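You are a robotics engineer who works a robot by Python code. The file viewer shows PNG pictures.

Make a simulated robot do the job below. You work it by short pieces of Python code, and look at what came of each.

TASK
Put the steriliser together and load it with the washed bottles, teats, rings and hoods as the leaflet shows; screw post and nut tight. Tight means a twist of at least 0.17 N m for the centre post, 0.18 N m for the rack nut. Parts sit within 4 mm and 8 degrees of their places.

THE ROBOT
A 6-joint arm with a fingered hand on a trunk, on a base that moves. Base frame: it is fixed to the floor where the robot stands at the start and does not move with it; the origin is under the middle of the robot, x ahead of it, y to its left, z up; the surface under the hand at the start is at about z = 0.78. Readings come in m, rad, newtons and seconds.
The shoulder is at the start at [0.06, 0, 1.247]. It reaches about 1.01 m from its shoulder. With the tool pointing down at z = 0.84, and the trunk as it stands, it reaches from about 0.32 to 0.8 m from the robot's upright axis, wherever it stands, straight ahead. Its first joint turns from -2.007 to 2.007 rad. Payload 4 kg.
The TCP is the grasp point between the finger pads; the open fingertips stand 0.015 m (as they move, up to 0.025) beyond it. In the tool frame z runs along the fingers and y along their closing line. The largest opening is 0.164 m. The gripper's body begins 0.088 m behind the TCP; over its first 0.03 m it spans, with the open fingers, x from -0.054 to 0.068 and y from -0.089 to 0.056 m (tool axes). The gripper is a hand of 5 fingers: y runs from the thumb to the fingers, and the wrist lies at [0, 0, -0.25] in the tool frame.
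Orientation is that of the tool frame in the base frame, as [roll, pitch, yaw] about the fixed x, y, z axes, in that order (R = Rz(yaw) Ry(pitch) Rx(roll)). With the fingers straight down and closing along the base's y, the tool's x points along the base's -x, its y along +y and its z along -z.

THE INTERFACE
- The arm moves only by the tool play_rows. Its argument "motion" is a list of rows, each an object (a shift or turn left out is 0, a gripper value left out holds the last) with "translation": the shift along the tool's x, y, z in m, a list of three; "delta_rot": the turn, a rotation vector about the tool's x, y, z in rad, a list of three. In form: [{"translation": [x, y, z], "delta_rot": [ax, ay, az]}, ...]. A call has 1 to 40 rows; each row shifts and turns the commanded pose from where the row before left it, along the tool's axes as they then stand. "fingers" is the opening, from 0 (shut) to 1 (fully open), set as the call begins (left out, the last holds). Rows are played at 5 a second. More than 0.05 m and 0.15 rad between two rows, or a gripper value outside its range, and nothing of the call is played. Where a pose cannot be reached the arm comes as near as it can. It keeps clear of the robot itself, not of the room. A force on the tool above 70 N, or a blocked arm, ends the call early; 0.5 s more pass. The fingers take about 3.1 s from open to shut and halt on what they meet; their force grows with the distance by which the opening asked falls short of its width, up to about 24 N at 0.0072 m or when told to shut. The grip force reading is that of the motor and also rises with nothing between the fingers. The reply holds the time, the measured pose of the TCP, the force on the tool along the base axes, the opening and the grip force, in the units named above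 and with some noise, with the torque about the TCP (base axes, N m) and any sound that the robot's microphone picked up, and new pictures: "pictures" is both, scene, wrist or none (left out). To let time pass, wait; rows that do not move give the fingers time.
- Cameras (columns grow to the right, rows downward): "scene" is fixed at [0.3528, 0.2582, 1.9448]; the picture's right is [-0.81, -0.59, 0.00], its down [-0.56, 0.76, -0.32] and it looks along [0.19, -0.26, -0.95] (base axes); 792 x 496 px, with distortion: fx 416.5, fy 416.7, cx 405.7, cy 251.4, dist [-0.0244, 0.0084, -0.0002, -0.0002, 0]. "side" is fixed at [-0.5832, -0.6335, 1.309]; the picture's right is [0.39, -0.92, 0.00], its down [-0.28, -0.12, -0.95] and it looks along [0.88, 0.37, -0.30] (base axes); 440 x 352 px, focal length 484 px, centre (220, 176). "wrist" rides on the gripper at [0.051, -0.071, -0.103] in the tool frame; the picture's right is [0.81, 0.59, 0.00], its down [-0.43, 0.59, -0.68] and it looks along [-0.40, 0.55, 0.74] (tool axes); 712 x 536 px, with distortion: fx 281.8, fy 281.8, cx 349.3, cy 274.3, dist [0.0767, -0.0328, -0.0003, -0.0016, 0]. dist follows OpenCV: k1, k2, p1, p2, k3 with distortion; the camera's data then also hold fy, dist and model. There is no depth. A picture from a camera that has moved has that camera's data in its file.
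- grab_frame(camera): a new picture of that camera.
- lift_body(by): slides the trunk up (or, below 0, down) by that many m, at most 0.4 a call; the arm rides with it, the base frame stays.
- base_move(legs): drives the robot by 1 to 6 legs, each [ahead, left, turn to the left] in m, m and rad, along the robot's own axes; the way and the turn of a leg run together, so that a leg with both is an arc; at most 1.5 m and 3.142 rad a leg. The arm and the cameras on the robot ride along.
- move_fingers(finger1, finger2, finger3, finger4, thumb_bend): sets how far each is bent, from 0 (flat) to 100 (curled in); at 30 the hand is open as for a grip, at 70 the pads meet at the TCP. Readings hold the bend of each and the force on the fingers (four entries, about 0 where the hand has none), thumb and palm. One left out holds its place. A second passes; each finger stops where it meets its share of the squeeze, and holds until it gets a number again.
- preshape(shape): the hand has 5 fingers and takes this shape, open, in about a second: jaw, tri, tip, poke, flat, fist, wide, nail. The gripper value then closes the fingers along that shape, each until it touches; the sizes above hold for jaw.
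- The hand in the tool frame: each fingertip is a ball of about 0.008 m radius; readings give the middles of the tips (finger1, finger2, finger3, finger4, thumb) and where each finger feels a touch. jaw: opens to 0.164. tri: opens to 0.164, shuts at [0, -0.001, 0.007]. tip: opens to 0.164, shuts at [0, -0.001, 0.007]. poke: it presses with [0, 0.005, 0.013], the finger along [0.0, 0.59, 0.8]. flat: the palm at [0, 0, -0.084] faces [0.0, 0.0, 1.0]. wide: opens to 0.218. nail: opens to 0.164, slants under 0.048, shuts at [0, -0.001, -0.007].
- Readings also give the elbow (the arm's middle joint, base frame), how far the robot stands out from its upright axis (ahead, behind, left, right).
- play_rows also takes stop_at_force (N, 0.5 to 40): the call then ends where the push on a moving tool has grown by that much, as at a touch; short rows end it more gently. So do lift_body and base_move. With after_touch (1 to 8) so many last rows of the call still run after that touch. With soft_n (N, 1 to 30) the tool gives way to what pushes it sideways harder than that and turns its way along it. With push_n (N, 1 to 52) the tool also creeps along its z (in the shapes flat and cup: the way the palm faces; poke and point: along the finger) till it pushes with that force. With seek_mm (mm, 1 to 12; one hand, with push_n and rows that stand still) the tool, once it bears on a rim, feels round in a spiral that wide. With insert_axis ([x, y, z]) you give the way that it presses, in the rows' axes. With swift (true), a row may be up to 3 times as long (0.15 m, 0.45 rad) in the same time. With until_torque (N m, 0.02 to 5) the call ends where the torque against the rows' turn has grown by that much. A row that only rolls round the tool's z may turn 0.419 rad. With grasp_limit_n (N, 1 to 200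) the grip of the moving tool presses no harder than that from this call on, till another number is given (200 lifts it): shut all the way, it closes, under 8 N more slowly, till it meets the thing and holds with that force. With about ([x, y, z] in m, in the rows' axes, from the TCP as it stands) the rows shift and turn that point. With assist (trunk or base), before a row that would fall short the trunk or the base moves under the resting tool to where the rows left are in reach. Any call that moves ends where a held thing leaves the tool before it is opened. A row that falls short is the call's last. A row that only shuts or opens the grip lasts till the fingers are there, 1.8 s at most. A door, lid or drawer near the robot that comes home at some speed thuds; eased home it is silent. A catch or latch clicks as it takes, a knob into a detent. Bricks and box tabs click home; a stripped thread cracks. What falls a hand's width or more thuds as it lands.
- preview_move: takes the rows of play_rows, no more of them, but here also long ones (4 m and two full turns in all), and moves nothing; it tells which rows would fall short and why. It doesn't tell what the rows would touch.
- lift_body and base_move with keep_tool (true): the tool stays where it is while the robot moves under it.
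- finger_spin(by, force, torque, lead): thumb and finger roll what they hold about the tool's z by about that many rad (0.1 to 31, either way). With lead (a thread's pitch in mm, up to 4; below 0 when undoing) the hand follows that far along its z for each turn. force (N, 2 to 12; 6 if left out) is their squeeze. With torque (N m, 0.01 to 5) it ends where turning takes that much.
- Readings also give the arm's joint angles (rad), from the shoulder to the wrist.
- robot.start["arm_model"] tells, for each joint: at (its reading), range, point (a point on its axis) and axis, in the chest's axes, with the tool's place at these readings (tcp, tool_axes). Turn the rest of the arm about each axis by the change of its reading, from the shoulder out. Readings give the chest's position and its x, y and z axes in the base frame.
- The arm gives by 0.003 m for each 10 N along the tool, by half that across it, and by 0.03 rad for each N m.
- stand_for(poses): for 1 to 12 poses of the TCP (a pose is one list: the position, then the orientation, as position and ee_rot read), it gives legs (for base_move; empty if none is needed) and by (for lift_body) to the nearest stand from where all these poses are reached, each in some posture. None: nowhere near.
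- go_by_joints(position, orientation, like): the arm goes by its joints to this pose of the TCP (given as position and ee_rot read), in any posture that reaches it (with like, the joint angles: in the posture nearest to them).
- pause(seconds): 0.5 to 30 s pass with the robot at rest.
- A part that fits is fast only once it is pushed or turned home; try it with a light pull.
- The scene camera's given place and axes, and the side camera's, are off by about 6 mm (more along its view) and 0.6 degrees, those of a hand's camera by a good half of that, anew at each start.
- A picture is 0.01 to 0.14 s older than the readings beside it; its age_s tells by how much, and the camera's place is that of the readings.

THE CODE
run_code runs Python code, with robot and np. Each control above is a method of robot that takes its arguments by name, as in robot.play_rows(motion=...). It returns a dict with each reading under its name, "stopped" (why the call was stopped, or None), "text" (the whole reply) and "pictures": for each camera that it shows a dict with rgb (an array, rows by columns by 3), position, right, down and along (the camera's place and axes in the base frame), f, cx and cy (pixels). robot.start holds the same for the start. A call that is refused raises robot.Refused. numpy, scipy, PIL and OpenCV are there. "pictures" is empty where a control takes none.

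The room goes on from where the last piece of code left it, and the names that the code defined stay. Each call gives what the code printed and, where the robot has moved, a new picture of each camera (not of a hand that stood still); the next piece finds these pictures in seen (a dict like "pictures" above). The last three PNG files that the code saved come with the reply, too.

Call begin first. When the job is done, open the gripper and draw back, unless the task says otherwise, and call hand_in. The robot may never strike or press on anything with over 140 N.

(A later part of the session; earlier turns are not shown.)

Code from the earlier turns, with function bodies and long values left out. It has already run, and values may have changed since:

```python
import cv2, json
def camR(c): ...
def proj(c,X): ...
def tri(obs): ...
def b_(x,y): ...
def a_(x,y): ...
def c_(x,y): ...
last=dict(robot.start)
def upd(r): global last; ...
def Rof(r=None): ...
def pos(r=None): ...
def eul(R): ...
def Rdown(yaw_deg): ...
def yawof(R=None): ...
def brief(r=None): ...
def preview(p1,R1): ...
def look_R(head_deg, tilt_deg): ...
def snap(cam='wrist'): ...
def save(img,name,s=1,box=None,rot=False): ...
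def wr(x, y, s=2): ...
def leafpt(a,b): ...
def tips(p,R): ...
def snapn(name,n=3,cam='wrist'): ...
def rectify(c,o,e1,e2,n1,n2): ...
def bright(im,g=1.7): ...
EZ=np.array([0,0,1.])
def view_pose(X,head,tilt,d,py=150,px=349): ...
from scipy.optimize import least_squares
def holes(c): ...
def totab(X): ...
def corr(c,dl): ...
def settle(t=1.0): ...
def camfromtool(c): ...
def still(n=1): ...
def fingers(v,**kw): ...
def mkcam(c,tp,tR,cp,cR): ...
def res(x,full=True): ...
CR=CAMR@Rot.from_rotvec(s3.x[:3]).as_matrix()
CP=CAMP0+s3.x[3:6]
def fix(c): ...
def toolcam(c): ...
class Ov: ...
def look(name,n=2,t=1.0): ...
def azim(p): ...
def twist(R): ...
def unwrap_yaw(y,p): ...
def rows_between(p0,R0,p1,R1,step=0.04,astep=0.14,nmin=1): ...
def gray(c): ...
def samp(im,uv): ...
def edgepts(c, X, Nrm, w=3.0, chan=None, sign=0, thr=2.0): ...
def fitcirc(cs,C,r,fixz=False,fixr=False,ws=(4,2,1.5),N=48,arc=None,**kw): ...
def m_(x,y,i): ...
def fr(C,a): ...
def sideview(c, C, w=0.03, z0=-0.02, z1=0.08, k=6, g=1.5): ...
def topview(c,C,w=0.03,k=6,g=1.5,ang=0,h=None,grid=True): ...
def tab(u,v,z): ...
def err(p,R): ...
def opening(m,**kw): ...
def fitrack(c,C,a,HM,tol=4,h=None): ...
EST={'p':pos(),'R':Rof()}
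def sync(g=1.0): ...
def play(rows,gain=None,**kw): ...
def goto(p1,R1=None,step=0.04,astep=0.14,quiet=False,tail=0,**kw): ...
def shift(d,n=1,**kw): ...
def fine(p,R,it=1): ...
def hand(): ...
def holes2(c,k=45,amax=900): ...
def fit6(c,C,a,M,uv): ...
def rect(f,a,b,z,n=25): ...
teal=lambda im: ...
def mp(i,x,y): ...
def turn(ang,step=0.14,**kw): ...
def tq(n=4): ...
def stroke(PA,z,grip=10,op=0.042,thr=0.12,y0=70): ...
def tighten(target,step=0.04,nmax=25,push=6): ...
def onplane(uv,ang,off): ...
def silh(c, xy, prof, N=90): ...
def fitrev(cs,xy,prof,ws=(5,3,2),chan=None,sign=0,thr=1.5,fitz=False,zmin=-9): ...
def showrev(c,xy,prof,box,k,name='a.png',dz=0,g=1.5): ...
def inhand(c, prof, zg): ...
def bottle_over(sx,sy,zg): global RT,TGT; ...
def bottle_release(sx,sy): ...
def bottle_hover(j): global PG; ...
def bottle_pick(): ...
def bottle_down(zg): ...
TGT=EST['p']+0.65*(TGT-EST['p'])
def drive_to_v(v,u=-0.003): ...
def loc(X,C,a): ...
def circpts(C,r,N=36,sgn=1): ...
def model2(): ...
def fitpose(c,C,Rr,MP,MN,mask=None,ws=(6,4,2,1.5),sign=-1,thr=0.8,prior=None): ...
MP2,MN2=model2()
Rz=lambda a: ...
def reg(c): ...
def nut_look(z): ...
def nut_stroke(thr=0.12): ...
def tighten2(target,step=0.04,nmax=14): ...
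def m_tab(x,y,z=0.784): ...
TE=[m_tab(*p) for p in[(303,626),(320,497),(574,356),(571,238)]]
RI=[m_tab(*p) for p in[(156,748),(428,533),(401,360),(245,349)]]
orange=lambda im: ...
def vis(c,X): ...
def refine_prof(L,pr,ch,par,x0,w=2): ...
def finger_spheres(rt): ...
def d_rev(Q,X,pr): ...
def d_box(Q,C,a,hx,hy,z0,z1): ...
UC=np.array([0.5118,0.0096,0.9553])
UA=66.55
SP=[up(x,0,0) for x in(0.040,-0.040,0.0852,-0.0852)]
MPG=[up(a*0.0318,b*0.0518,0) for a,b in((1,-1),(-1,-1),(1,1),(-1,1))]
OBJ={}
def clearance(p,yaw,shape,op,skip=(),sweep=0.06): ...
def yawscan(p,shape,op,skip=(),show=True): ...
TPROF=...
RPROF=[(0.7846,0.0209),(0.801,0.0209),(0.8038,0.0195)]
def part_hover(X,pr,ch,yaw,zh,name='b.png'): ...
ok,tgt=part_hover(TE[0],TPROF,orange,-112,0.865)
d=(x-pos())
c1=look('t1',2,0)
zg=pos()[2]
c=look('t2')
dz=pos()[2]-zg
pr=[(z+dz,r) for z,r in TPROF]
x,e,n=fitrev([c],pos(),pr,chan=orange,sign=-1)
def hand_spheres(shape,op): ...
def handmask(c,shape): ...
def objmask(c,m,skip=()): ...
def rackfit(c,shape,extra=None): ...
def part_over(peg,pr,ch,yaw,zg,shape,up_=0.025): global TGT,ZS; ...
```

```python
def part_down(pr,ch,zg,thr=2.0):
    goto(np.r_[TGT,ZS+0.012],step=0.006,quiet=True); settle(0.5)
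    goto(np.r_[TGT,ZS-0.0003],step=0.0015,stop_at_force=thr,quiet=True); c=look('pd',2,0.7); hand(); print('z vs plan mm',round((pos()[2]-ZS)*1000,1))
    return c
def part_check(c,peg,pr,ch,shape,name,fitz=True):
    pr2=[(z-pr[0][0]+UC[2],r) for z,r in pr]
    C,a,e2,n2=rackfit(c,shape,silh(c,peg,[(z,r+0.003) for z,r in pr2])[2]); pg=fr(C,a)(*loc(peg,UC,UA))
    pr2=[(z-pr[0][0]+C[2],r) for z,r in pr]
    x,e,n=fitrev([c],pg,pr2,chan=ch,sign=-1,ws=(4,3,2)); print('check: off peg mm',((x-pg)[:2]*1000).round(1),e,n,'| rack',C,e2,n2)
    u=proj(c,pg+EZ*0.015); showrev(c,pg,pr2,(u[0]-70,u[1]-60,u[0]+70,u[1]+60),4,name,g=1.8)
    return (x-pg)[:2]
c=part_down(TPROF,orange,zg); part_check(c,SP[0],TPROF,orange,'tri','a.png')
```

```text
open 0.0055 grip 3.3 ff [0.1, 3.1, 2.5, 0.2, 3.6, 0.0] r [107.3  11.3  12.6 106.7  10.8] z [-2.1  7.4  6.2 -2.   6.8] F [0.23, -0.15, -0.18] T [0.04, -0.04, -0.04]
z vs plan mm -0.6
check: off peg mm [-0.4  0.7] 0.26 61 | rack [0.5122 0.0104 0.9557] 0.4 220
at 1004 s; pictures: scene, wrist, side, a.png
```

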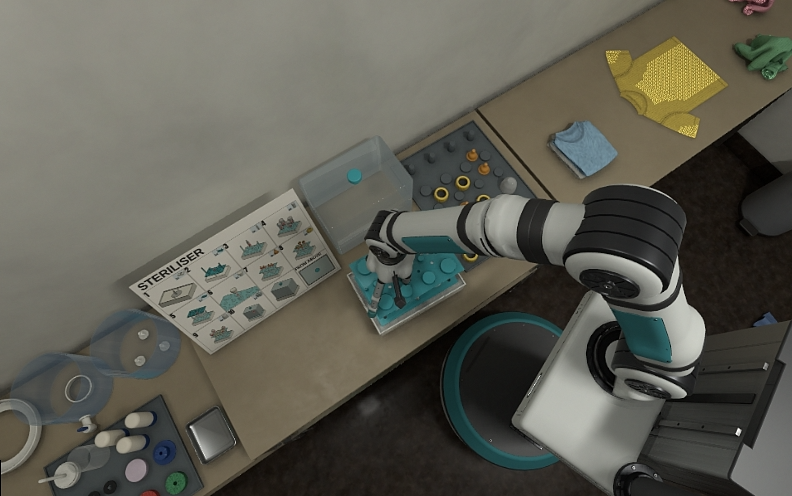

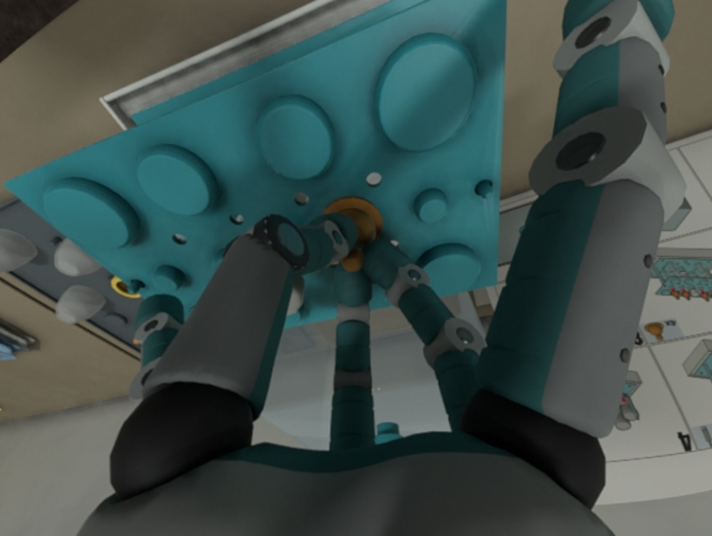

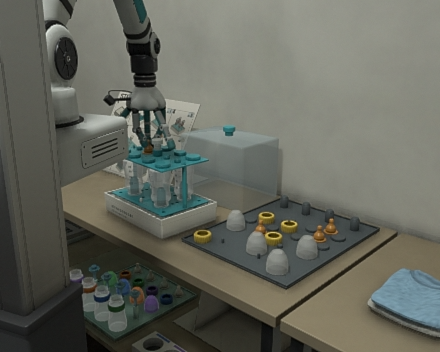

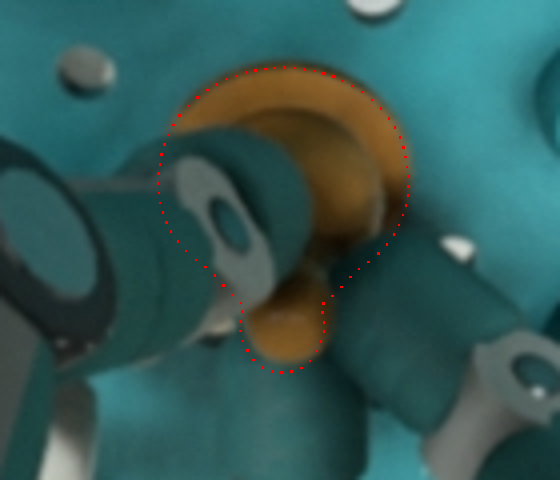

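```python
def part_release(key,peg,pr,ch,op,shape,name='a.png'):
    opening(op); settle(0.6)
    shift([0,0,0.024],4); shift([0,0,0.03],2)
    c=look('pr'); d=part_check(c,peg,pr,ch,shape,name)
    OBJ[key]=(np.r_[peg[:2]+d,UC[2]],pr)
    return np.linalg.norm(d)
def teat_pick(j,yaw=None):
    X=TE[j]
    if yaw is None: yaw,cl=yawscan(np.r_[X[:2],0.8212],'tri',0.028,['teat%d'%j]); assert cl>0.004
    goto(np.r_[EST['p'][:2],1.08],quiet=True); opening(0.028)
    ok,tgt=part_hover(X,TPROF,orange,yaw,0.865); assert ok
    goto(np.r_[tgt,0.8215],step=0.006,stop_at_force=2,quiet=True); assert not last['stopped']
    c=look('t0',2,0.8); x,e,n=fitrev([c],X,TPROF,chan=orange,sign=-1,fitz=True); d=x-pos(); print('at teat',(d[:2]*1000).round(1),round(x[2]*1000,1),e,n)
    assert np.linalg.norm(d[:2])<0.004
    shift([d[0]*0.8,d[1]*0.8,0.8215+x[2]-pos()[2]]); settle(0.6)
    c=look('t0',1,0); x,e,n=fitrev([c],x,TPROF,chan=orange,sign=-1,fitz=True); zg=pos()[2]-np.clip(x[2],-0.001,0.001)
    fingers(0.0,grasp_limit_n=3); settle(1.5); hand(); assert 0.002<last['opening']<0.012
    shift([0,0,0.024],4)
    return zg
part_release('teat0',SP[0],TPROF,orange,0.022,'tri')
zg=teat_pick(1)
yaw,cl=yawscan(SP[1]+EZ*0.037,'tri',0.022); assert cl>0.004
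os_ok=part_over(SP[1],TPROF,orange,yaw,zg,'tri'); print(os_ok)
```

```text
check: off peg mm [-1.   1.2] 0.25 80 | rack [0.5127 0.01   0.9553] 0.22 255
    [(-76, np.float64(14.2), 'stub0'), (-220, np.float64(14.2), 'stub0'), (-128, np.float64(9.7), 'hood0'), (-276, np.float64(11.1), 'ring1')]
hover: part off by [ 0.4 -0.3] 0.25 76 tool off by [ 1.2 -0. ]
at teat [0.  0.4] -0.9 0.25 64
open 0.0076 grip 2.8 ff [0.0, 2.6, 1.5, 0.1, 3.3, 0.0] r [107.2  13.   12.6 112.5  11.2] z [-2.5  6.6  5.4 -5.7  7.5] F [0.08, 0.32, 0.04] T [0.0, 0.02, 0.01]
    [(-124, np.float64(12.7), 'nut'), (-140, np.float64(12.4), 'nut'), (68, np.float64(9.2), 'nut'), (-248, np.float64(4.1), 'nut')]
open 0.0064 grip 2.9 ff [0.0, 2.9, 1.6, 0.0, 3.4, 0.0] r [106.1  13.1  13.3 110.9  10. ] z [-1.8  7.1  6.9 -5.5  7.4] F [-0.09, -0.23, -0.39] T [0.0, 0.01, -0.01]
in hand [ 0.3 -0.9] 0.25 63
rack [0.5111 0.0099 0.9556] 66.46 0.19 123
d [-0.4  1.8]
True
at 1035 s; pictures: scene, wrist, side, b.png, a.png
```

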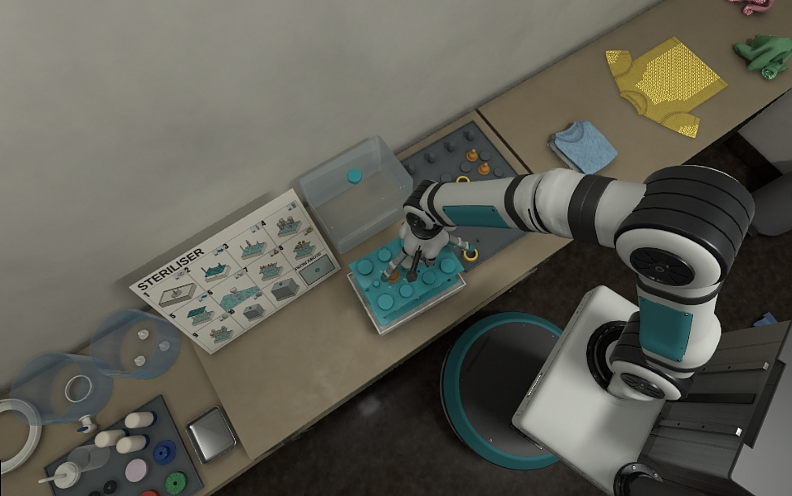

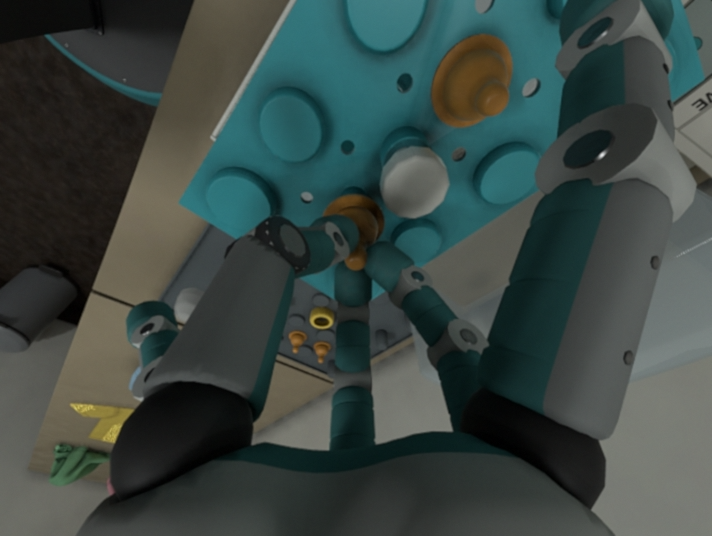

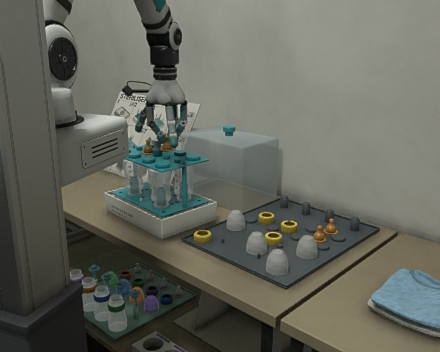

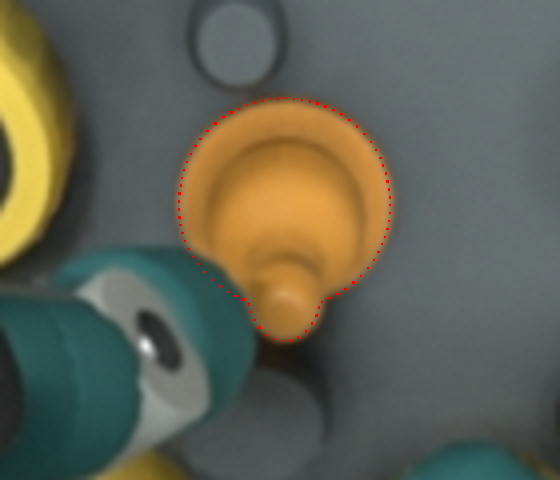

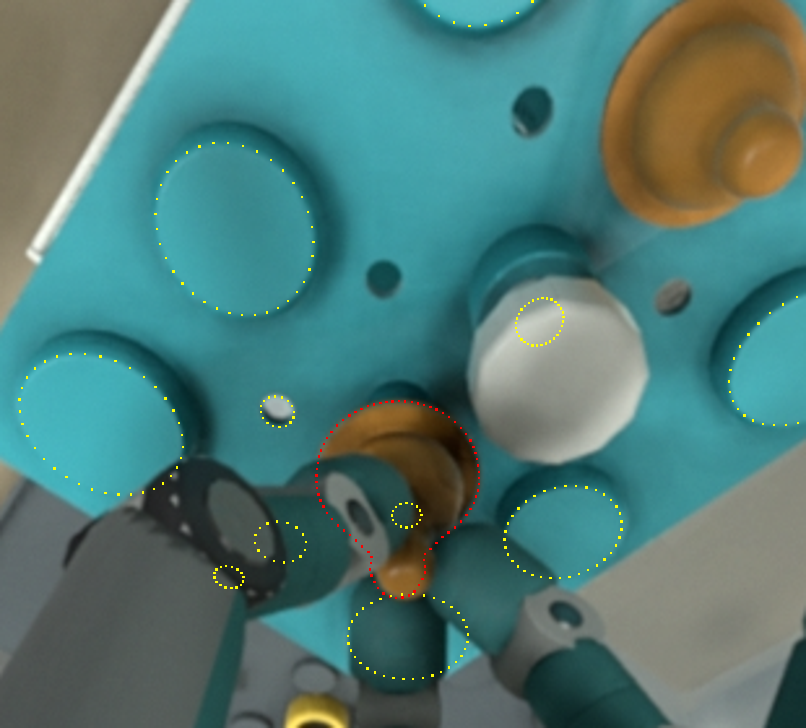

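```python
def part_place(key,peg,pr,ch,zg,op,shape,name='a.png'):
    global TGT
    c=part_down(pr,ch,zg); d=part_check(c,peg,pr,ch,shape,name)
    assert abs(pos()[2]-ZS)<0.0025 and np.linalg.norm(d)<0.0035
    return part_release(key,peg,pr,ch,op,shape,name)
print(part_place('teat1',SP[1],TPROF,orange,zg,0.022,'tri','c.png'))
zg=teat_pick(2)
yaw,cl=yawscan(SP[2]+EZ*0.037,'tri',0.022); assert cl>0.004
assert part_over(SP[2],TPROF,orange,yaw,zg,'tri')
print(part_place('teat2',SP[2],TPROF,orange,zg,0.022,'tri','d.png'))
```

```text
open 0.0064 grip 2.6 ff [0.0, 2.9, 1.5, 0.0, 3.3, 0.0] r [106.1  13.1  13.3 110.9  10. ] z [-1.8  7.1  6.9 -5.5  7.4] F [0.01, 0.07, -0.03] T [0.0, -0.06, 0.0]
z vs plan mm -1.4
check: off peg mm [-0.5  0.4] 0.3 62 | rack [0.5129 0.0093 0.9554] 0.26 97
check: off peg mm [-0.6  0.8] 0.25 80 | rack [0.5115 0.0104 0.9557] 0.21 180
0.0009765439569404865
    [(-100, np.float64(17.0), 'disc3'), (-48, np.float64(15.7), 'teat3'), (-252, np.float64(14.8), 'ring2'), (0, np.float64(15.3), 'hood2')]
hover: part off by [ 1.5 -0.1] 0.22 76 tool off by [0.1 0.6]
at teat [ 1.1 -0.1] -0.6 0.29 63
open 0.0049 grip 2.7 ff [0.0, 2.6, 2.6, 0.0, 3.7, 0.0] r [106.8  12.   11.4 106.5  10.9] z [-2.6  6.8  7.9 -3.4  7.5] F [0.29, -0.03, 0.1] T [0.0, 0.0, 0.04]
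    [(-72, np.float64(12.2), 'rod0'), (-120, np.float64(16.9), 'sp2'), (-124, np.float64(16.9), 'sp2'), (8, np.float64(11.9), 'rod0')]
open 0.0065 grip 3.2 ff [0.1, 2.3, 2.6, 0.0, 3.7, 0.0] r [106.8  12.3   9.8 107.9  12.3] z [-2.6  7.1  6.7 -1.6  7.5] F [0.16, -0.27, 0.16] T [-0.02, -0.01, -0.04]
in hand [0.5 0.7] 0.25 68
rack [0.5116 0.0109 0.9555] 66.55 0.41 211
d [-0.3 -0.3]
open 0.0074 grip 2.8 ff [0.0, 2.0, 2.2, 0.0, 3.0, 0.0] r [106.8  12.3  10.9 107.9  12.4] z [-2.6  7.1  7.4 -1.6  5.5] F [-0.37, 0.26, 0.07] T [-0.06, 0.0, 0.01]
z vs plan mm -1.0
check: off peg mm [-1.  -0.3] 0.29 68 | rack [0.5112 0.0108 0.9551] 0.43 175
check: off peg mm [-0.8 -0.4] 0.24 80 | rack [0.5126 0.0112 0.9562] 0.31 244
0.0009177300457055336
at 1081 s; pictures: scene, wrist, side, b.png, a.png, d.png
```

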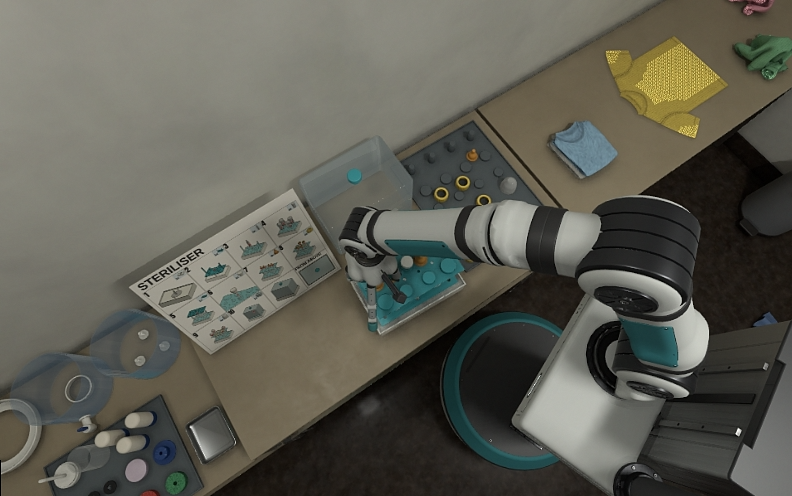

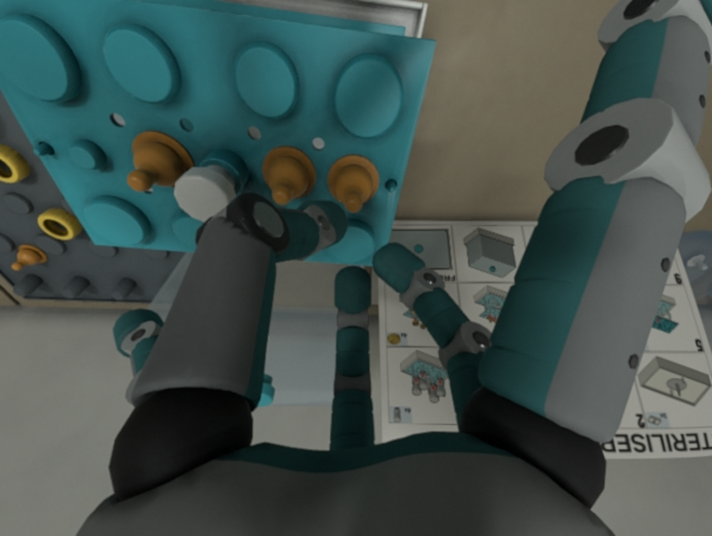

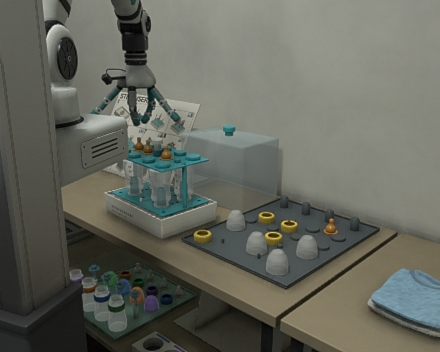

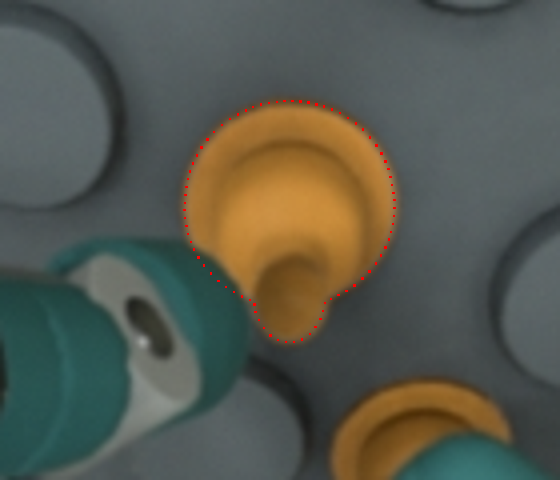

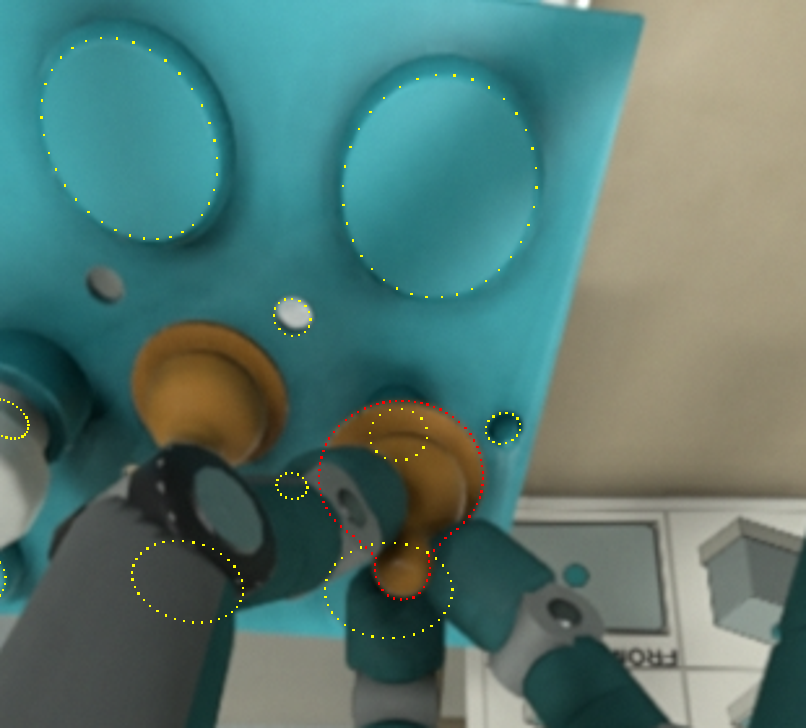

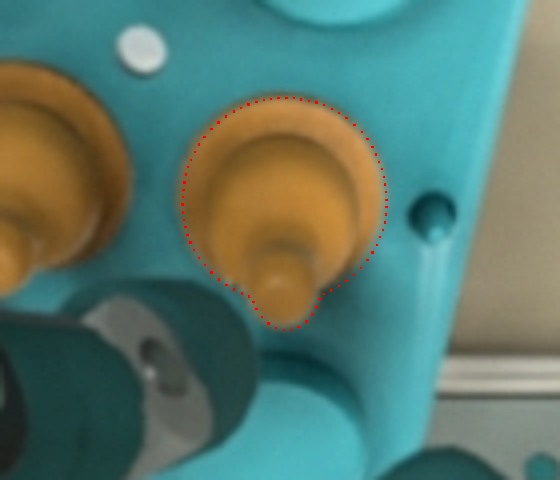

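```python
import os
for f in('c.png','d.png'): os.remove(f)
zg=teat_pick(3)
yaw,cl=yawscan(SP[3]+EZ*0.037,'tri',0.022); assert cl>0.004
assert part_over(SP[3],TPROF,orange,yaw,zg,'tri')
print(part_place('teat3',SP[3],TPROF,orange,zg,0.022,'tri','a.png'))
goto(np.r_[EST['p'][:2],1.08],quiet=True); os.remove('b.png')
for j in range(4):
    print('ring',j)
    for sh in('tri','jaw'): yawscan(np.r_[RI[j][:2],0.7846+0.0195],sh,0.052,['ring%d'%j])
saved=dict(OBJ)
for j in range(4):
    print('peg',j)
    for sh in('tri','jaw'): yawscan(MPG[j]+EZ*0.0195,sh,0.049,['mp%d'%j])
    OBJ['ring%d'%j]=(MPG[j],RPROF)
OBJ.update(saved)
```

```text
[(-136, np.float64(18.9), 'disc2'), (-72, np.float64(15.0), 'disc3'), (-216, np.float64(15.0), 'disc3'), (-36, np.float64(13.5), 'hood2')]
hover: part off by [1.1 0.9] 0.26 80 tool off by [ 0.2 -0.1]
at teat [ 1.2 -0.9] -1.6 0.23 64
open 0.0072 grip 2.6 ff [0.0, 2.2, 2.3, 0.0, 3.0, 0.1] r [112.5  11.3  11.8 112.5  12.6] z [-5.   6.5  7.6 -5.6  6.3] F [-0.09, 0.24, -0.16] T [-0.04, 0.0, 0.0]
    [(-100, np.float64(16.9), 'sp3'), (-104, np.float64(16.9), 'sp3'), (-152, np.float64(12.2), 'nut'), (-20, np.float64(11.9), 'rod1')]
open 0.006 grip 3.1 ff [0.1, 2.2, 2.8, 0.1, 3.7, 0.0] r [112.5  12.   11.8 106.9  12.6] z [-4.8  7.5  7.6 -2.   6.3] F [-0.28, -0.72, -0.12] T [0.0, 0.01, 0.02]
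in hand [0.1 0.4] 0.25 72
rack [0.512  0.0102 0.9561] 66.51 0.22 124
d [-0.9  1.2]
open 0.0067 grip 2.9 ff [0.0, 2.1, 2.8, 0.0, 3.0, 0.0] r [112.5  11.7  11.  106.9  12.2] z [-4.8  7.1  6.6 -2.   5.6] F [-0.46, -0.35, 0.23] T [-0.01, -0.05, -0.03]
z vs plan mm -0.5
check: off peg mm [-0.5  0.3] 0.26 74 | rack [0.5111 0.0096 0.9557] 0.29 116
check: off peg mm [-0.9  0.3] 0.24 80 | rack [0.5114 0.0103 0.9559] 0.17 151
0.0009731333889338031
ring 0
    [(-28, np.float64(7.2), 'base')]
    [(-96, np.float64(9.5), 'base'), (-24, np.float64(9.5), 'base'), (-240, np.float64(9.5), 'base'), (48, np.float64(9.5), 'base')]
ring 1
    [(-72, np.float64(3.0), 'stub1'), (-156, np.float64(2.5), 'stub1'), (-224, np.float64(2.6), 'ring2'), (-12, np.float64(2.5), 'stub1')]
    [(-148, np.float64(5.0), 'stub1'), (-76, np.float64(5.0), 'stub1'), (-220, np.float64(5.0), 'stub1'), (-4, np.float64(5.0), 'stub1')]
ring 2
    [(-80, np.float64(3.1), 'hood0'), (-224, np.float64(3.1), 'hood0'), (24, np.float64(1.7), 'disc21')]
    ('none', np.float64(-1.3))
ring 3
    [(-80, np.float64(1.9), 'disc0'), (28, np.float64(2.8), 'disc20'), (-224, np.float64(1.9), 'disc0')]
    ('none', np.float64(-2.0))
peg 0
    [(-164, np.float64(5.9), 'mp1'), (-28, np.float64(5.7), 'lp0'), (-148, np.float64(4.8), 'nut')]
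    ('none', np.float64(-0.8))
peg 1
    [(-84, np.float64(2.1), 'ring0')]
    ('none', np.float64(-3.5))
peg 2
    [(-24, np.float64(1.5), 'ring1')]
    ('none', np.float64(-1.1))
peg 3
    ('none', np.float64(-0.1))
    ('none', np.float64(-3.2))
at 1119 s; pictures: scene, wrist, side, a.png
```

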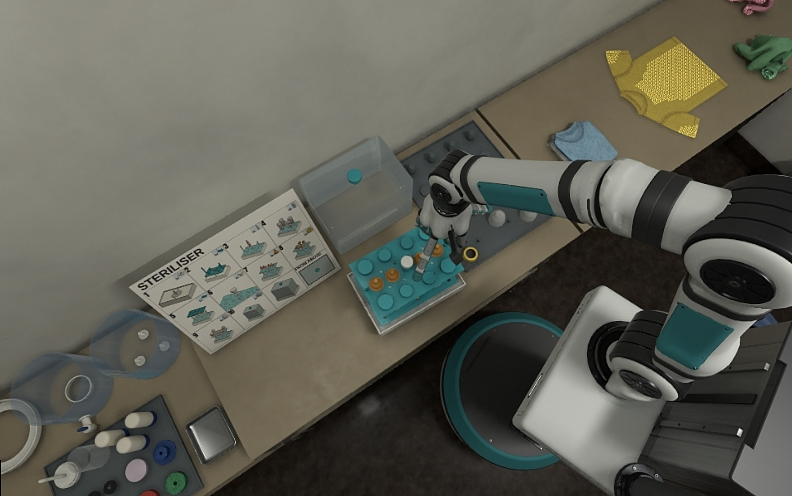

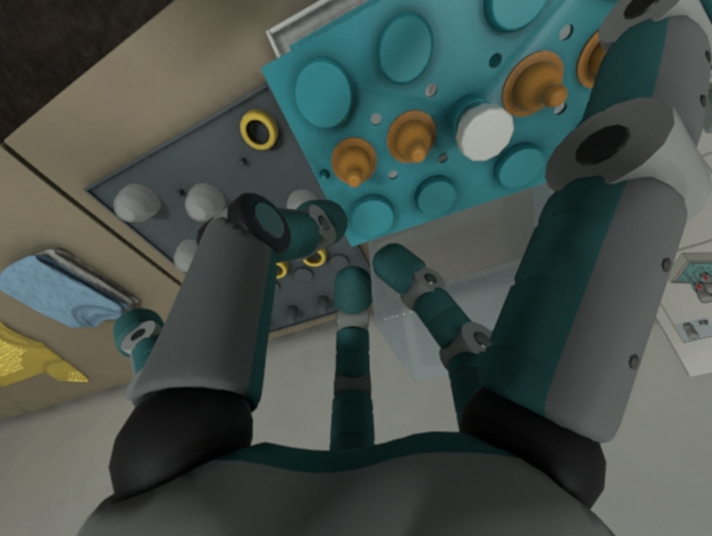

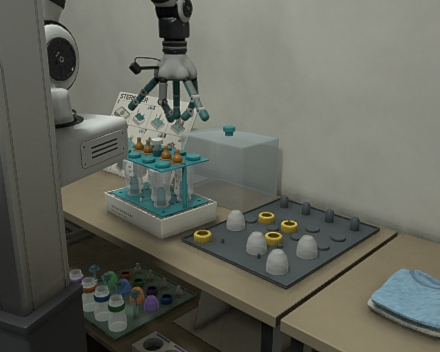

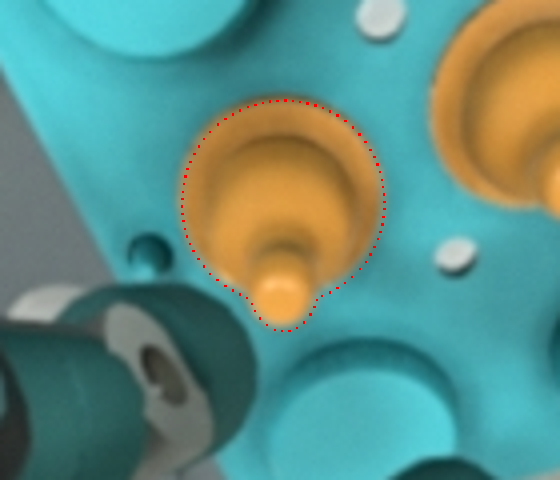

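```python
goto(tab(0.52,-0.10,1.06),Rdown(-100),quiet=True); opening(0.052); settle()
def rz():
    t=np.array(last['fingertips']); a=np.radians([-18,54,126,198,270])
    print(last['bend'],'r',((t[:,0]*np.cos(a)+t[:,1]*np.sin(a))*1000).round(1),'z',(t[:,2]*1000).round(1),last['finger forces'],last['opening'],last['shape'])
rz(); ims=[]
for b in(0,80,90,100):
    upd(robot.move_fingers(finger1=b,finger4=b)); settle(1.5); rz(); ims.append(np.hstack([bright(snap()['rgb'][120:440,170:560],1.6),cv2.resize(bright(snap('side')['rgb'][70:170,200:322],1.6),(390,320),interpolation=cv2.INTER_CUBIC)]))
save(np.vstack([np.hstack(ims[:2]),np.hstack(ims[2:])]),'a.png',1.15)
```

```text
[0.0, 57.0, 58.0, 0.0, 57.0] r [119.4  33.3  33.5 116.8  33.7] z [-11.7   5.6   5.8  -9.4   6.2] [0.1, 0.0, 0.0, 0.1, 0.0, 0.0] 0.0532 tri
[0.0, 57.0, 58.0, 13.0, 57.0] r [124.2  33.3  33.5 107.8  33.7] z [-16.9   5.6   5.8  -2.8   6.2] [0.0, 0.0, 0.1, 0.0, 0.1, 0.0] 0.1057 fingers
[19.0, 57.0, 58.0, 32.0, 57.0] r [103.9  33.3  33.5  84.6  33.7] z [-1.6  5.6  5.8  9.5  6.2] [0.1, 0.0, 0.0, 0.0, 0.0, 0.0] 0.0846 fingers
[34.0, 57.0, 58.0, 41.0, 57.0] r [82.2 33.3 33.5 62.5 33.7] z [ 7.2  5.6  5.8 16.5  6.2] [0.1, 0.1, 0.0, 0.1, 0.1, 0.0] 0.0632 fingers
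[45.0, 57.0, 58.0, 52.0, 57.0] r [58.  33.3 33.5 40.6 33.7] z [ 9.6  5.6  5.8 16.4  6.2] [0.0, 0.0, 0.1, 0.0, 0.0, 0.1] 0.0428 fingers
at 1134 s; pictures: scene, wrist, side, a.png
```

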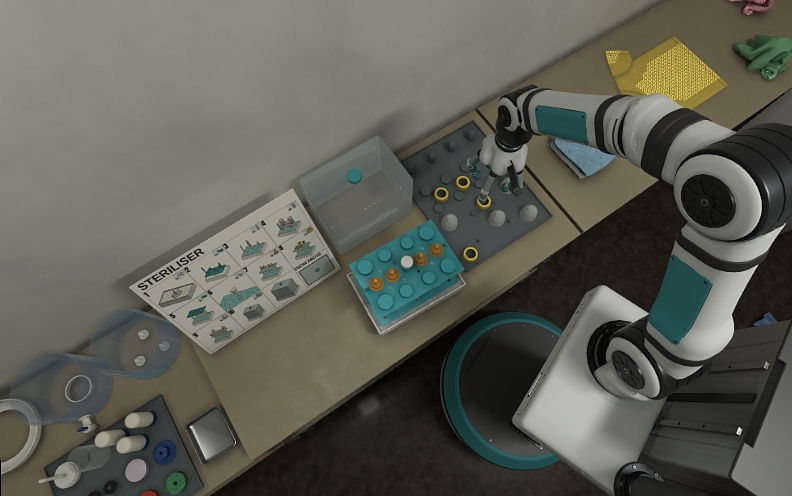

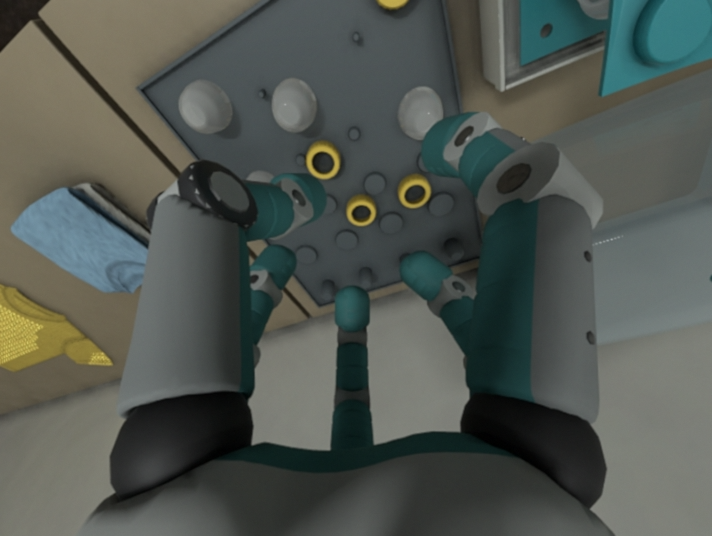

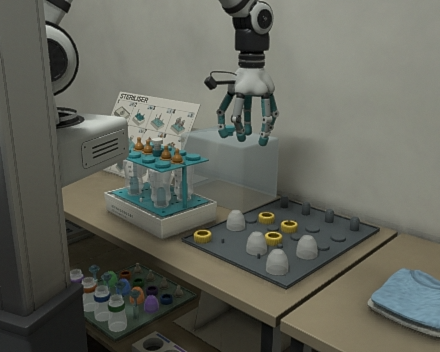

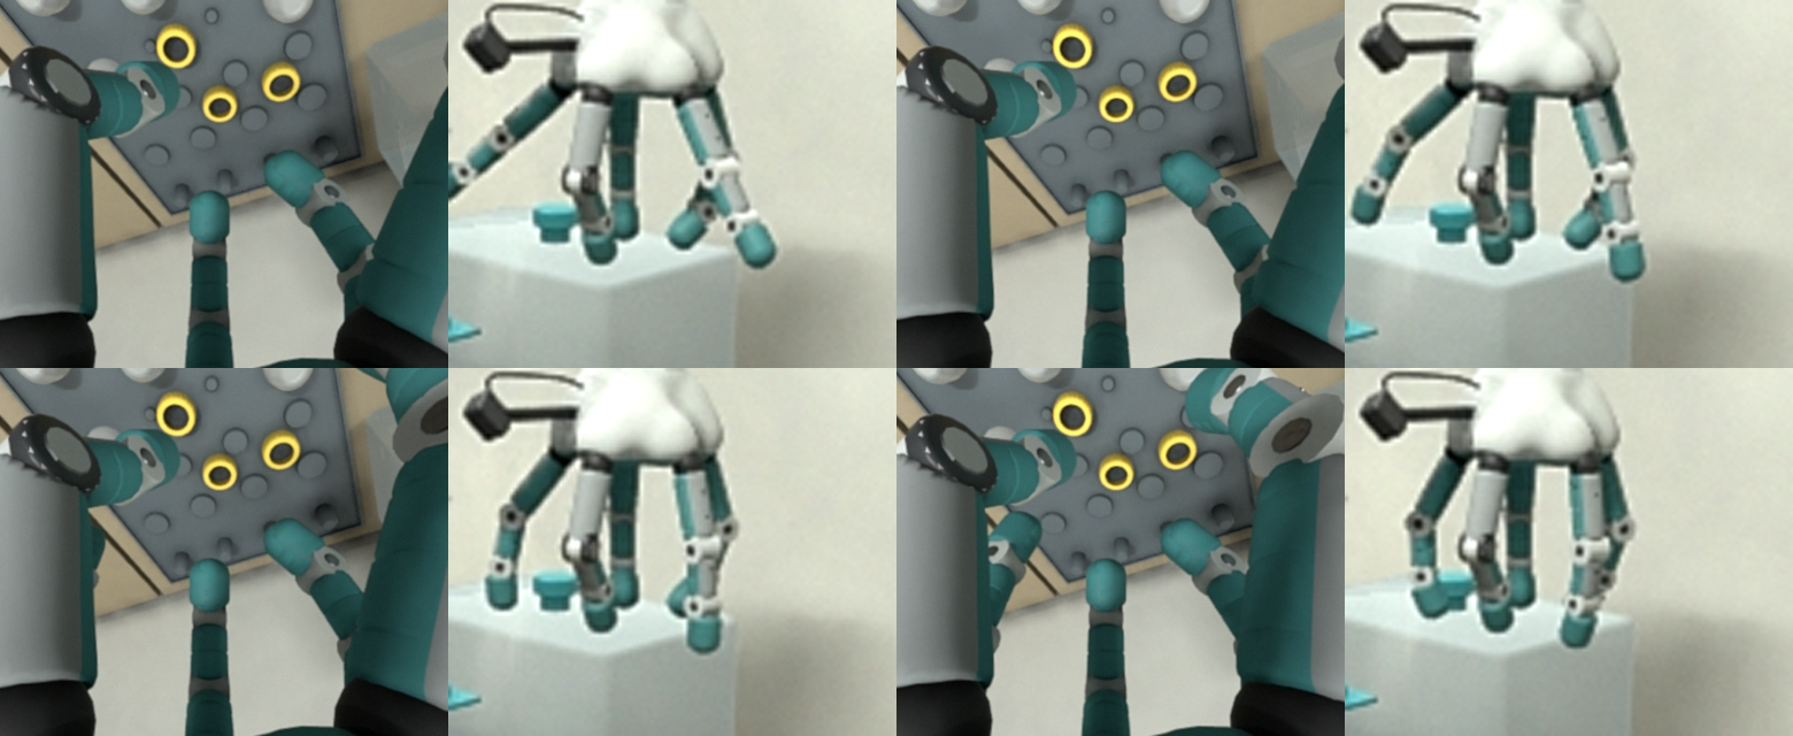

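```python
upd(robot.preshape(shape='tri')); opening(0.052,grasp_limit_n=200); settle(2); rz()
for lim,o in[(200,0.040),(200,0.052),(200,0.038),(200,0.050),(8,0.038),(8,0.050),(4,0.038),(4,0.050),(4,0.030),(4,0.050),(4,0.0),(200,0.052)]:
    opening(o,grasp_limit_n=lim); a=last['fingertips']; settle(1.0); print(lim,o,end=' '); rz()
```

```text
[0.0, 58.0, 57.0, 0.0, 58.0] r [118.8  33.   32.9 118.2  34.3] z [-10.4   7.2   6.3 -10.3   6.9] [0.0, 0.0, 0.0, 0.0, 0.0, 0.1] 0.0511 tri
200 0.04 [0.0, 60.0, 60.0, 0.0, 61.0] r [118.4  28.2  28.6 116.1  28.1] z [-10.2   6.6   6.   -8.7   7.6] [0.0, 0.1, 0.1, 0.0, 0.0, 0.1] 0.0402 tri
200 0.052 [0.0, 57.0, 58.0, 0.0, 58.0] r [118.4  34.6  34.3 116.1  34.3] z [-10.2   6.5   5.3  -8.7   6.9] [0.0, 0.0, 0.0, 0.1, 0.1, 0.1] 0.0515 tri
200 0.038 [0.0, 61.0, 61.0, 0.0, 61.0] r [118.2  27.   27.2 118.1  26.9] z [-11.    5.8   6.  -10.7   7.8] [0.1, 0.0, 0.1, 0.0, 0.0, 0.0] 0.0381 tri
200 0.05 [0.0, 58.0, 58.0, 0.0, 58.0] r [118.2  33.   32.8 118.1  33.5] z [-11.    6.4   5.8 -10.7   6.9] [0.0, 0.0, 0.1, 0.0, 0.0, 0.0] 0.0497 tri
8 0.038 [2.0, 61.0, 61.0, 0.0, 60.0] r [115.5  26.8  26.8 118.8  27. ] z [ -8.5   5.9   6.5 -11.2   5.5] [0.0, 0.0, 0.1, 0.0, 0.0, 0.0] 0.0393 tri
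8 0.05 [2.0, 58.0, 58.0, 0.0, 57.0] r [115.5  33.1  32.5 118.8  32.7] z [ -8.5   5.9   5.8 -11.2   6. ] [0.1, 0.0, 0.1, 0.0, 0.0, 0.0] 0.0516 tri
4 0.038 [11.0, 61.0, 61.0, 0.0, 61.0] r [111.3  27.6  26.5 118.4  27.6] z [ -5.    7.    7.1 -10.4   6.8] [0.1, 0.0, 0.0, 0.0, 0.0, 0.0] 0.0371 tri
4 0.05 [11.0, 58.0, 58.0, 0.0, 58.0] r [111.5  33.2  33.4 118.4  32.8] z [ -4.7   7.3   6.7 -10.4   7.6] [0.0, 0.0, 0.1, 0.1, 0.1, 0.1] 0.0488 tri
4 0.03 [0.0, 63.0, 63.0, 0.0, 63.0] r [119.4  21.4  22.4 117.2  22.5] z [-11.2   6.    5.6  -9.3   7.2] [0.0, 0.0, 0.0, 0.0, 0.1, 0.1] 0.0292 tri
4 0.05 [0.0, 58.0, 58.0, 0.0, 58.0] r [119.4  34.3  32.5 117.2  33.2] z [-11.2   7.6   5.4  -9.3   7. ] [0.1, 0.0, 0.0, 0.0, 0.0, 0.1] 0.0497 tri
4 0.0 [19.0, 66.0, 69.0, 13.0, 70.0] r [104.8   6.6   8.6 109.4   4.6] z [-0.8 10.9  8.5 -1.9  7.2] [0.0, 0.0, 0.1, 0.1, 0.0, 0.1] 0.0001 tri
200 0.052 [0.0, 57.0, 57.0, 0.0, 57.0] r [118.5  34.4  33.7 118.9  33.5] z [-10.7   6.9   7.1 -11.    7.4] [0.1, 0.0, 0.0, 0.1, 0.0, 0.0] 0.0513 tri
at 1165 s; pictures: scene, wrist, side
```

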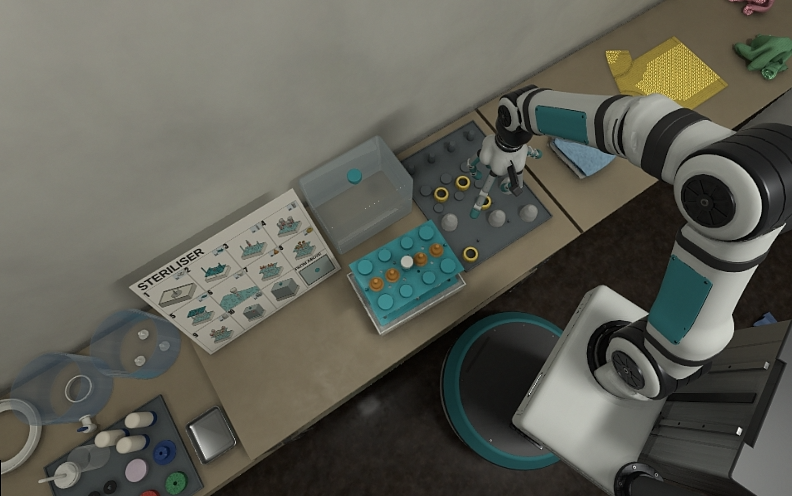

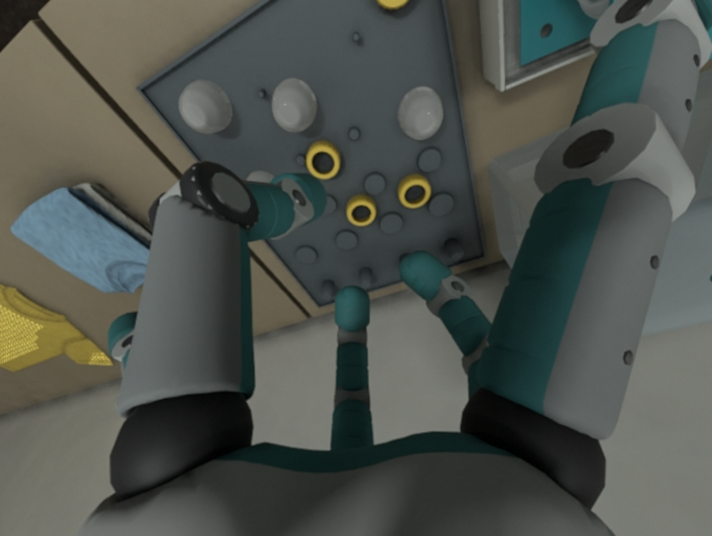

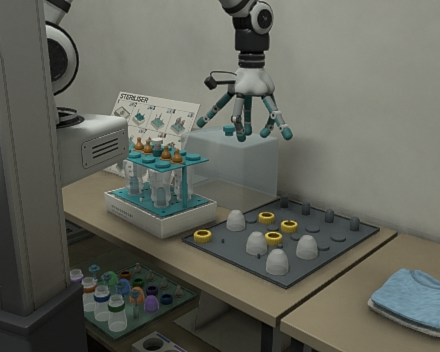

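```python
IDLE={0:(116,-9),3:(116,-9)}
def hand_spheres(shape,op):
    rt=op*500+8; S_=[]
    for j,a in enumerate([-18,54,126,198,270]):
        a=np.radians(a)
        if shape=='tri' and j in(0,3):
            f=finger_spheres(118); f2=f.copy(); t=np.linspace(0,1,len(f)); f2[:,0]+=(IDLE[j][0]-118)*t/1000; f2[:,1]+=(IDLE[j][1]+10)*t/1000; f=np.r_[f,f2]
        else: f=finger_spheres(rt)
        S_.append(np.c_[f[:,0]*np.cos(a),f[:,0]*np.sin(a),f[:,1],f[:,2]])
    S_.append([[0,0,-0.115,0.05],[0,0,-0.16,0.05],[0.055,-0.076,-0.11,0.025],[0.035,-0.05,-0.13,0.012]])
    return np.concatenate(S_)
def table(p,shape,op,objs,skip=()):
    mid=azim(p)-90; ys=np.arange(np.ceil((mid-162)/2)*2,mid+162,2); S_=hand_spheres(shape,op); out={}
    saved=dict(OBJ)
    for k in objs: OBJ.pop(k,None)
    base=[clearance(p,y,shape,op,skip,0.04) for y in ys]
    OBJ.update(saved)
    for k,(X,pr) in objs.items():
        if k in skip: continue
        out[k]=np.array([(d_rev(np.array(p)+S_[:,:3]@Rdown(y).T,X,pr)-S_[:,3]).min() for y in ys])
    return ys,np.array([b[0] for b in base]),[b[1] for b in base],out
import itertools
HG=0.0212
tp={j:table(MPG[j]+EZ*HG,'tri',0.047,{'ring%d'%i:(MPG[i],RPROF) for i in range(4)},['ring%d'%j,'mp%d'%j]) for j in range(4)}
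res_=[]
for perm in itertools.permutations(range(4)):
    pl=[]
    for i,j in enumerate(perm):
        ys,b,bn,o_=tp[j]; d=np.min([b]+[o_['ring%d'%q] for q in perm[:i]],0); k=np.argmax(d); pl.append((j,int(ys[k]),round(float(d[k])*1000,1)))
    res_.append((min(q[2] for q in pl),sum(q[2] for q in pl),pl))
for r_ in sorted(res_,reverse=True)[:4]: print(r_)
tk={j:table(np.r_[RI[j][:2],0.7846+HG],'tri',0.050,{'ring%d'%i:(RI[i]+EZ*0.0006,RPROF) for i in range(4)},['ring%d'%j]) for j in range(4)}
res2=[]
for perm in itertools.permutations(range(4)):
    pl=[]
    for i,j in enumerate(perm):
        ys,b,bn,o_=tk[j]; d=np.min([b]+[o_['ring%d'%q] for q in perm[i+1:]],0); k=np.argmax(d); pl.append((j,int(ys[k]),round(float(d[k])*1000,1),bn[k]))
    res2.append((min(q[2] for q in pl),sum(q[2] for q in pl),pl))
for r_ in sorted(res2,reverse=True)[:3]: print(r_)
```

```text
(2.7, 23.2, [(1, -74, 9.6), (2, -238, 7.7), (3, 36, 2.7), (0, -142, 3.2)])
(2.7, 21.3, [(2, -26, 7.7), (3, 36, 2.7), (1, -58, 7.7), (0, -142, 3.2)])
(2.7, 21.3, [(2, -26, 7.7), (3, 36, 2.7), (0, -170, 7.7), (1, -84, 3.2)])
(2.7, 21.3, [(2, -26, 7.7), (1, -58, 7.7), (3, 36, 2.7), (0, -142, 3.2)])
(4.9, 24.6, [(3, -220, 5.0, 'disc0'), (2, -222, 4.9, 'disc22'), (1, -220, 5.3, 'stub1'), (0, -26, 9.4, 'hood0')])
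(4.9, 24.6, [(3, -220, 5.0, 'disc0'), (2, -222, 4.9, 'disc22'), (0, -26, 9.4, 'hood0'), (1, -220, 5.3, 'stub1')])
(4.9, 24.6, [(3, -220, 5.0, 'disc0'), (1, -220, 5.3, 'stub1'), (2, -222, 4.9, 'disc22'), (0, -26, 9.4, 'hood0')])
at 1165 s; pictures: none, as the robot has not moved
```

```python
def read_idle():
    t=np.array(last['fingertips'])
    for j in(0,3): IDLE[j]=(float(np.hypot(*t[j,:2])*1000),float(t[j,2]*1000))
    return {j:np.round(IDLE[j]).tolist() for j in IDLE}
def ring_pick(j,yaw):
    X=RI[j]
    goto(np.r_[EST['p'][:2],1.08],quiet=True); opening(0.051,grasp_limit_n=200)
    ok,tgt=part_hover(X,RPROF,orange,yaw,0.865); assert ok
    print('idle',read_idle(),'clear',clearance(np.r_[tgt,0.7846+HG],yaw,'tri',0.051,['ring%d'%j]))
    assert clearance(np.r_[tgt,0.7846+HG],yaw,'tri',0.051,['ring%d'%j])[0]>0.0015
    goto(np.r_[tgt,0.825],step=0.006,stop_at_force=2,quiet=True); assert not last['stopped']
    c=look('t0',2,0.8); x,e,n=fitrev([c],X,RPROF,chan=orange,sign=-1); d=x-pos(); print('above ring',(d[:2]*1000).round(1),e,n)
    assert np.linalg.norm(d[:2])<0.004
    goto(np.r_[EST['p'][:2]+0.8*d[:2],0.7846+HG],step=0.003,stop_at_force=2,quiet=True); assert not last['stopped']
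    c=look('t0',2,0.8); x,e,n=fitrev([c],x,RPROF,chan=orange,sign=-1,fitz=True); d=x-pos(); print('at ring',(d[:2]*1000).round(1),round(x[2]*1000,1),e,n,pos()[2])
    zg=0.5*(pos()[2]+0.7846+HG)
    opening(0.034,grasp_limit_n=6); settle(1.2); hand(); assert last['finger_force']>2
    shift([0,0,0.032],5); settle(0.5); hand(); assert last['finger_force']>2
    return zg
zg=ring_pick(0,-26)
print(read_idle(),clearance(MPG[1]+EZ*HG,-74,'tri',0.047,['mp1']))
print(part_over(MPG[1],RPROF,orange,-74,zg,'tri',0.045))
```

```text
hover: part off by [-0.4  1.9] 0.25 71 tool off by [0.4 1.1]
idle {0: [118.0, -11.0], 3: [119.0, -11.0]} clear (np.float64(0.008872966986176904), 'base')
above ring [-0.2  0.8] 0.5 72
at ring [1.5 0.5] -1.7 0.27 80 0.8061
open 0.039 grip 6.3 ff [0.0, 3.1, 3.0, 0.0, 5.0, 0.1] r [104.5  27.7  28.2  96.4  27.3] z [0.2 7.2 6.3 5.9 6. ] F [-0.21, -0.47, 0.3] T [0.03, -0.04, 0.02]
open 0.039 grip 5.5 ff [0.0, 3.2, 3.2, 0.1, 4.9, 0.0] r [104.5  27.7  28.2  93.5  27.3] z [0.2 7.2 6.3 5.1 6. ] F [0.05, -0.08, 0.12] T [-0.02, 0.01, 0.0]
{0: [105.0, 0.0], 3: [93.0, 5.0]} (np.float64(0.0041862815182297595), 'nut')
open 0.039 grip 5.6 ff [0.1, 2.9, 4.0, 0.0, 5.3, 0.1] r [104.5  27.6  27.5  94.6  27.4] z [0.2 5.6 6.3 5.1 5.8] F [0.02, 0.04, -0.27] T [-0.01, 0.06, -0.01]
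in hand [-0.3 -0.9] 0.3 69
rack [0.5108 0.0088 0.9557] 66.57 0.21 88
d [0.  1.8]
True
at 1192 s; pictures: scene, wrist, side, b.png, a.png
```

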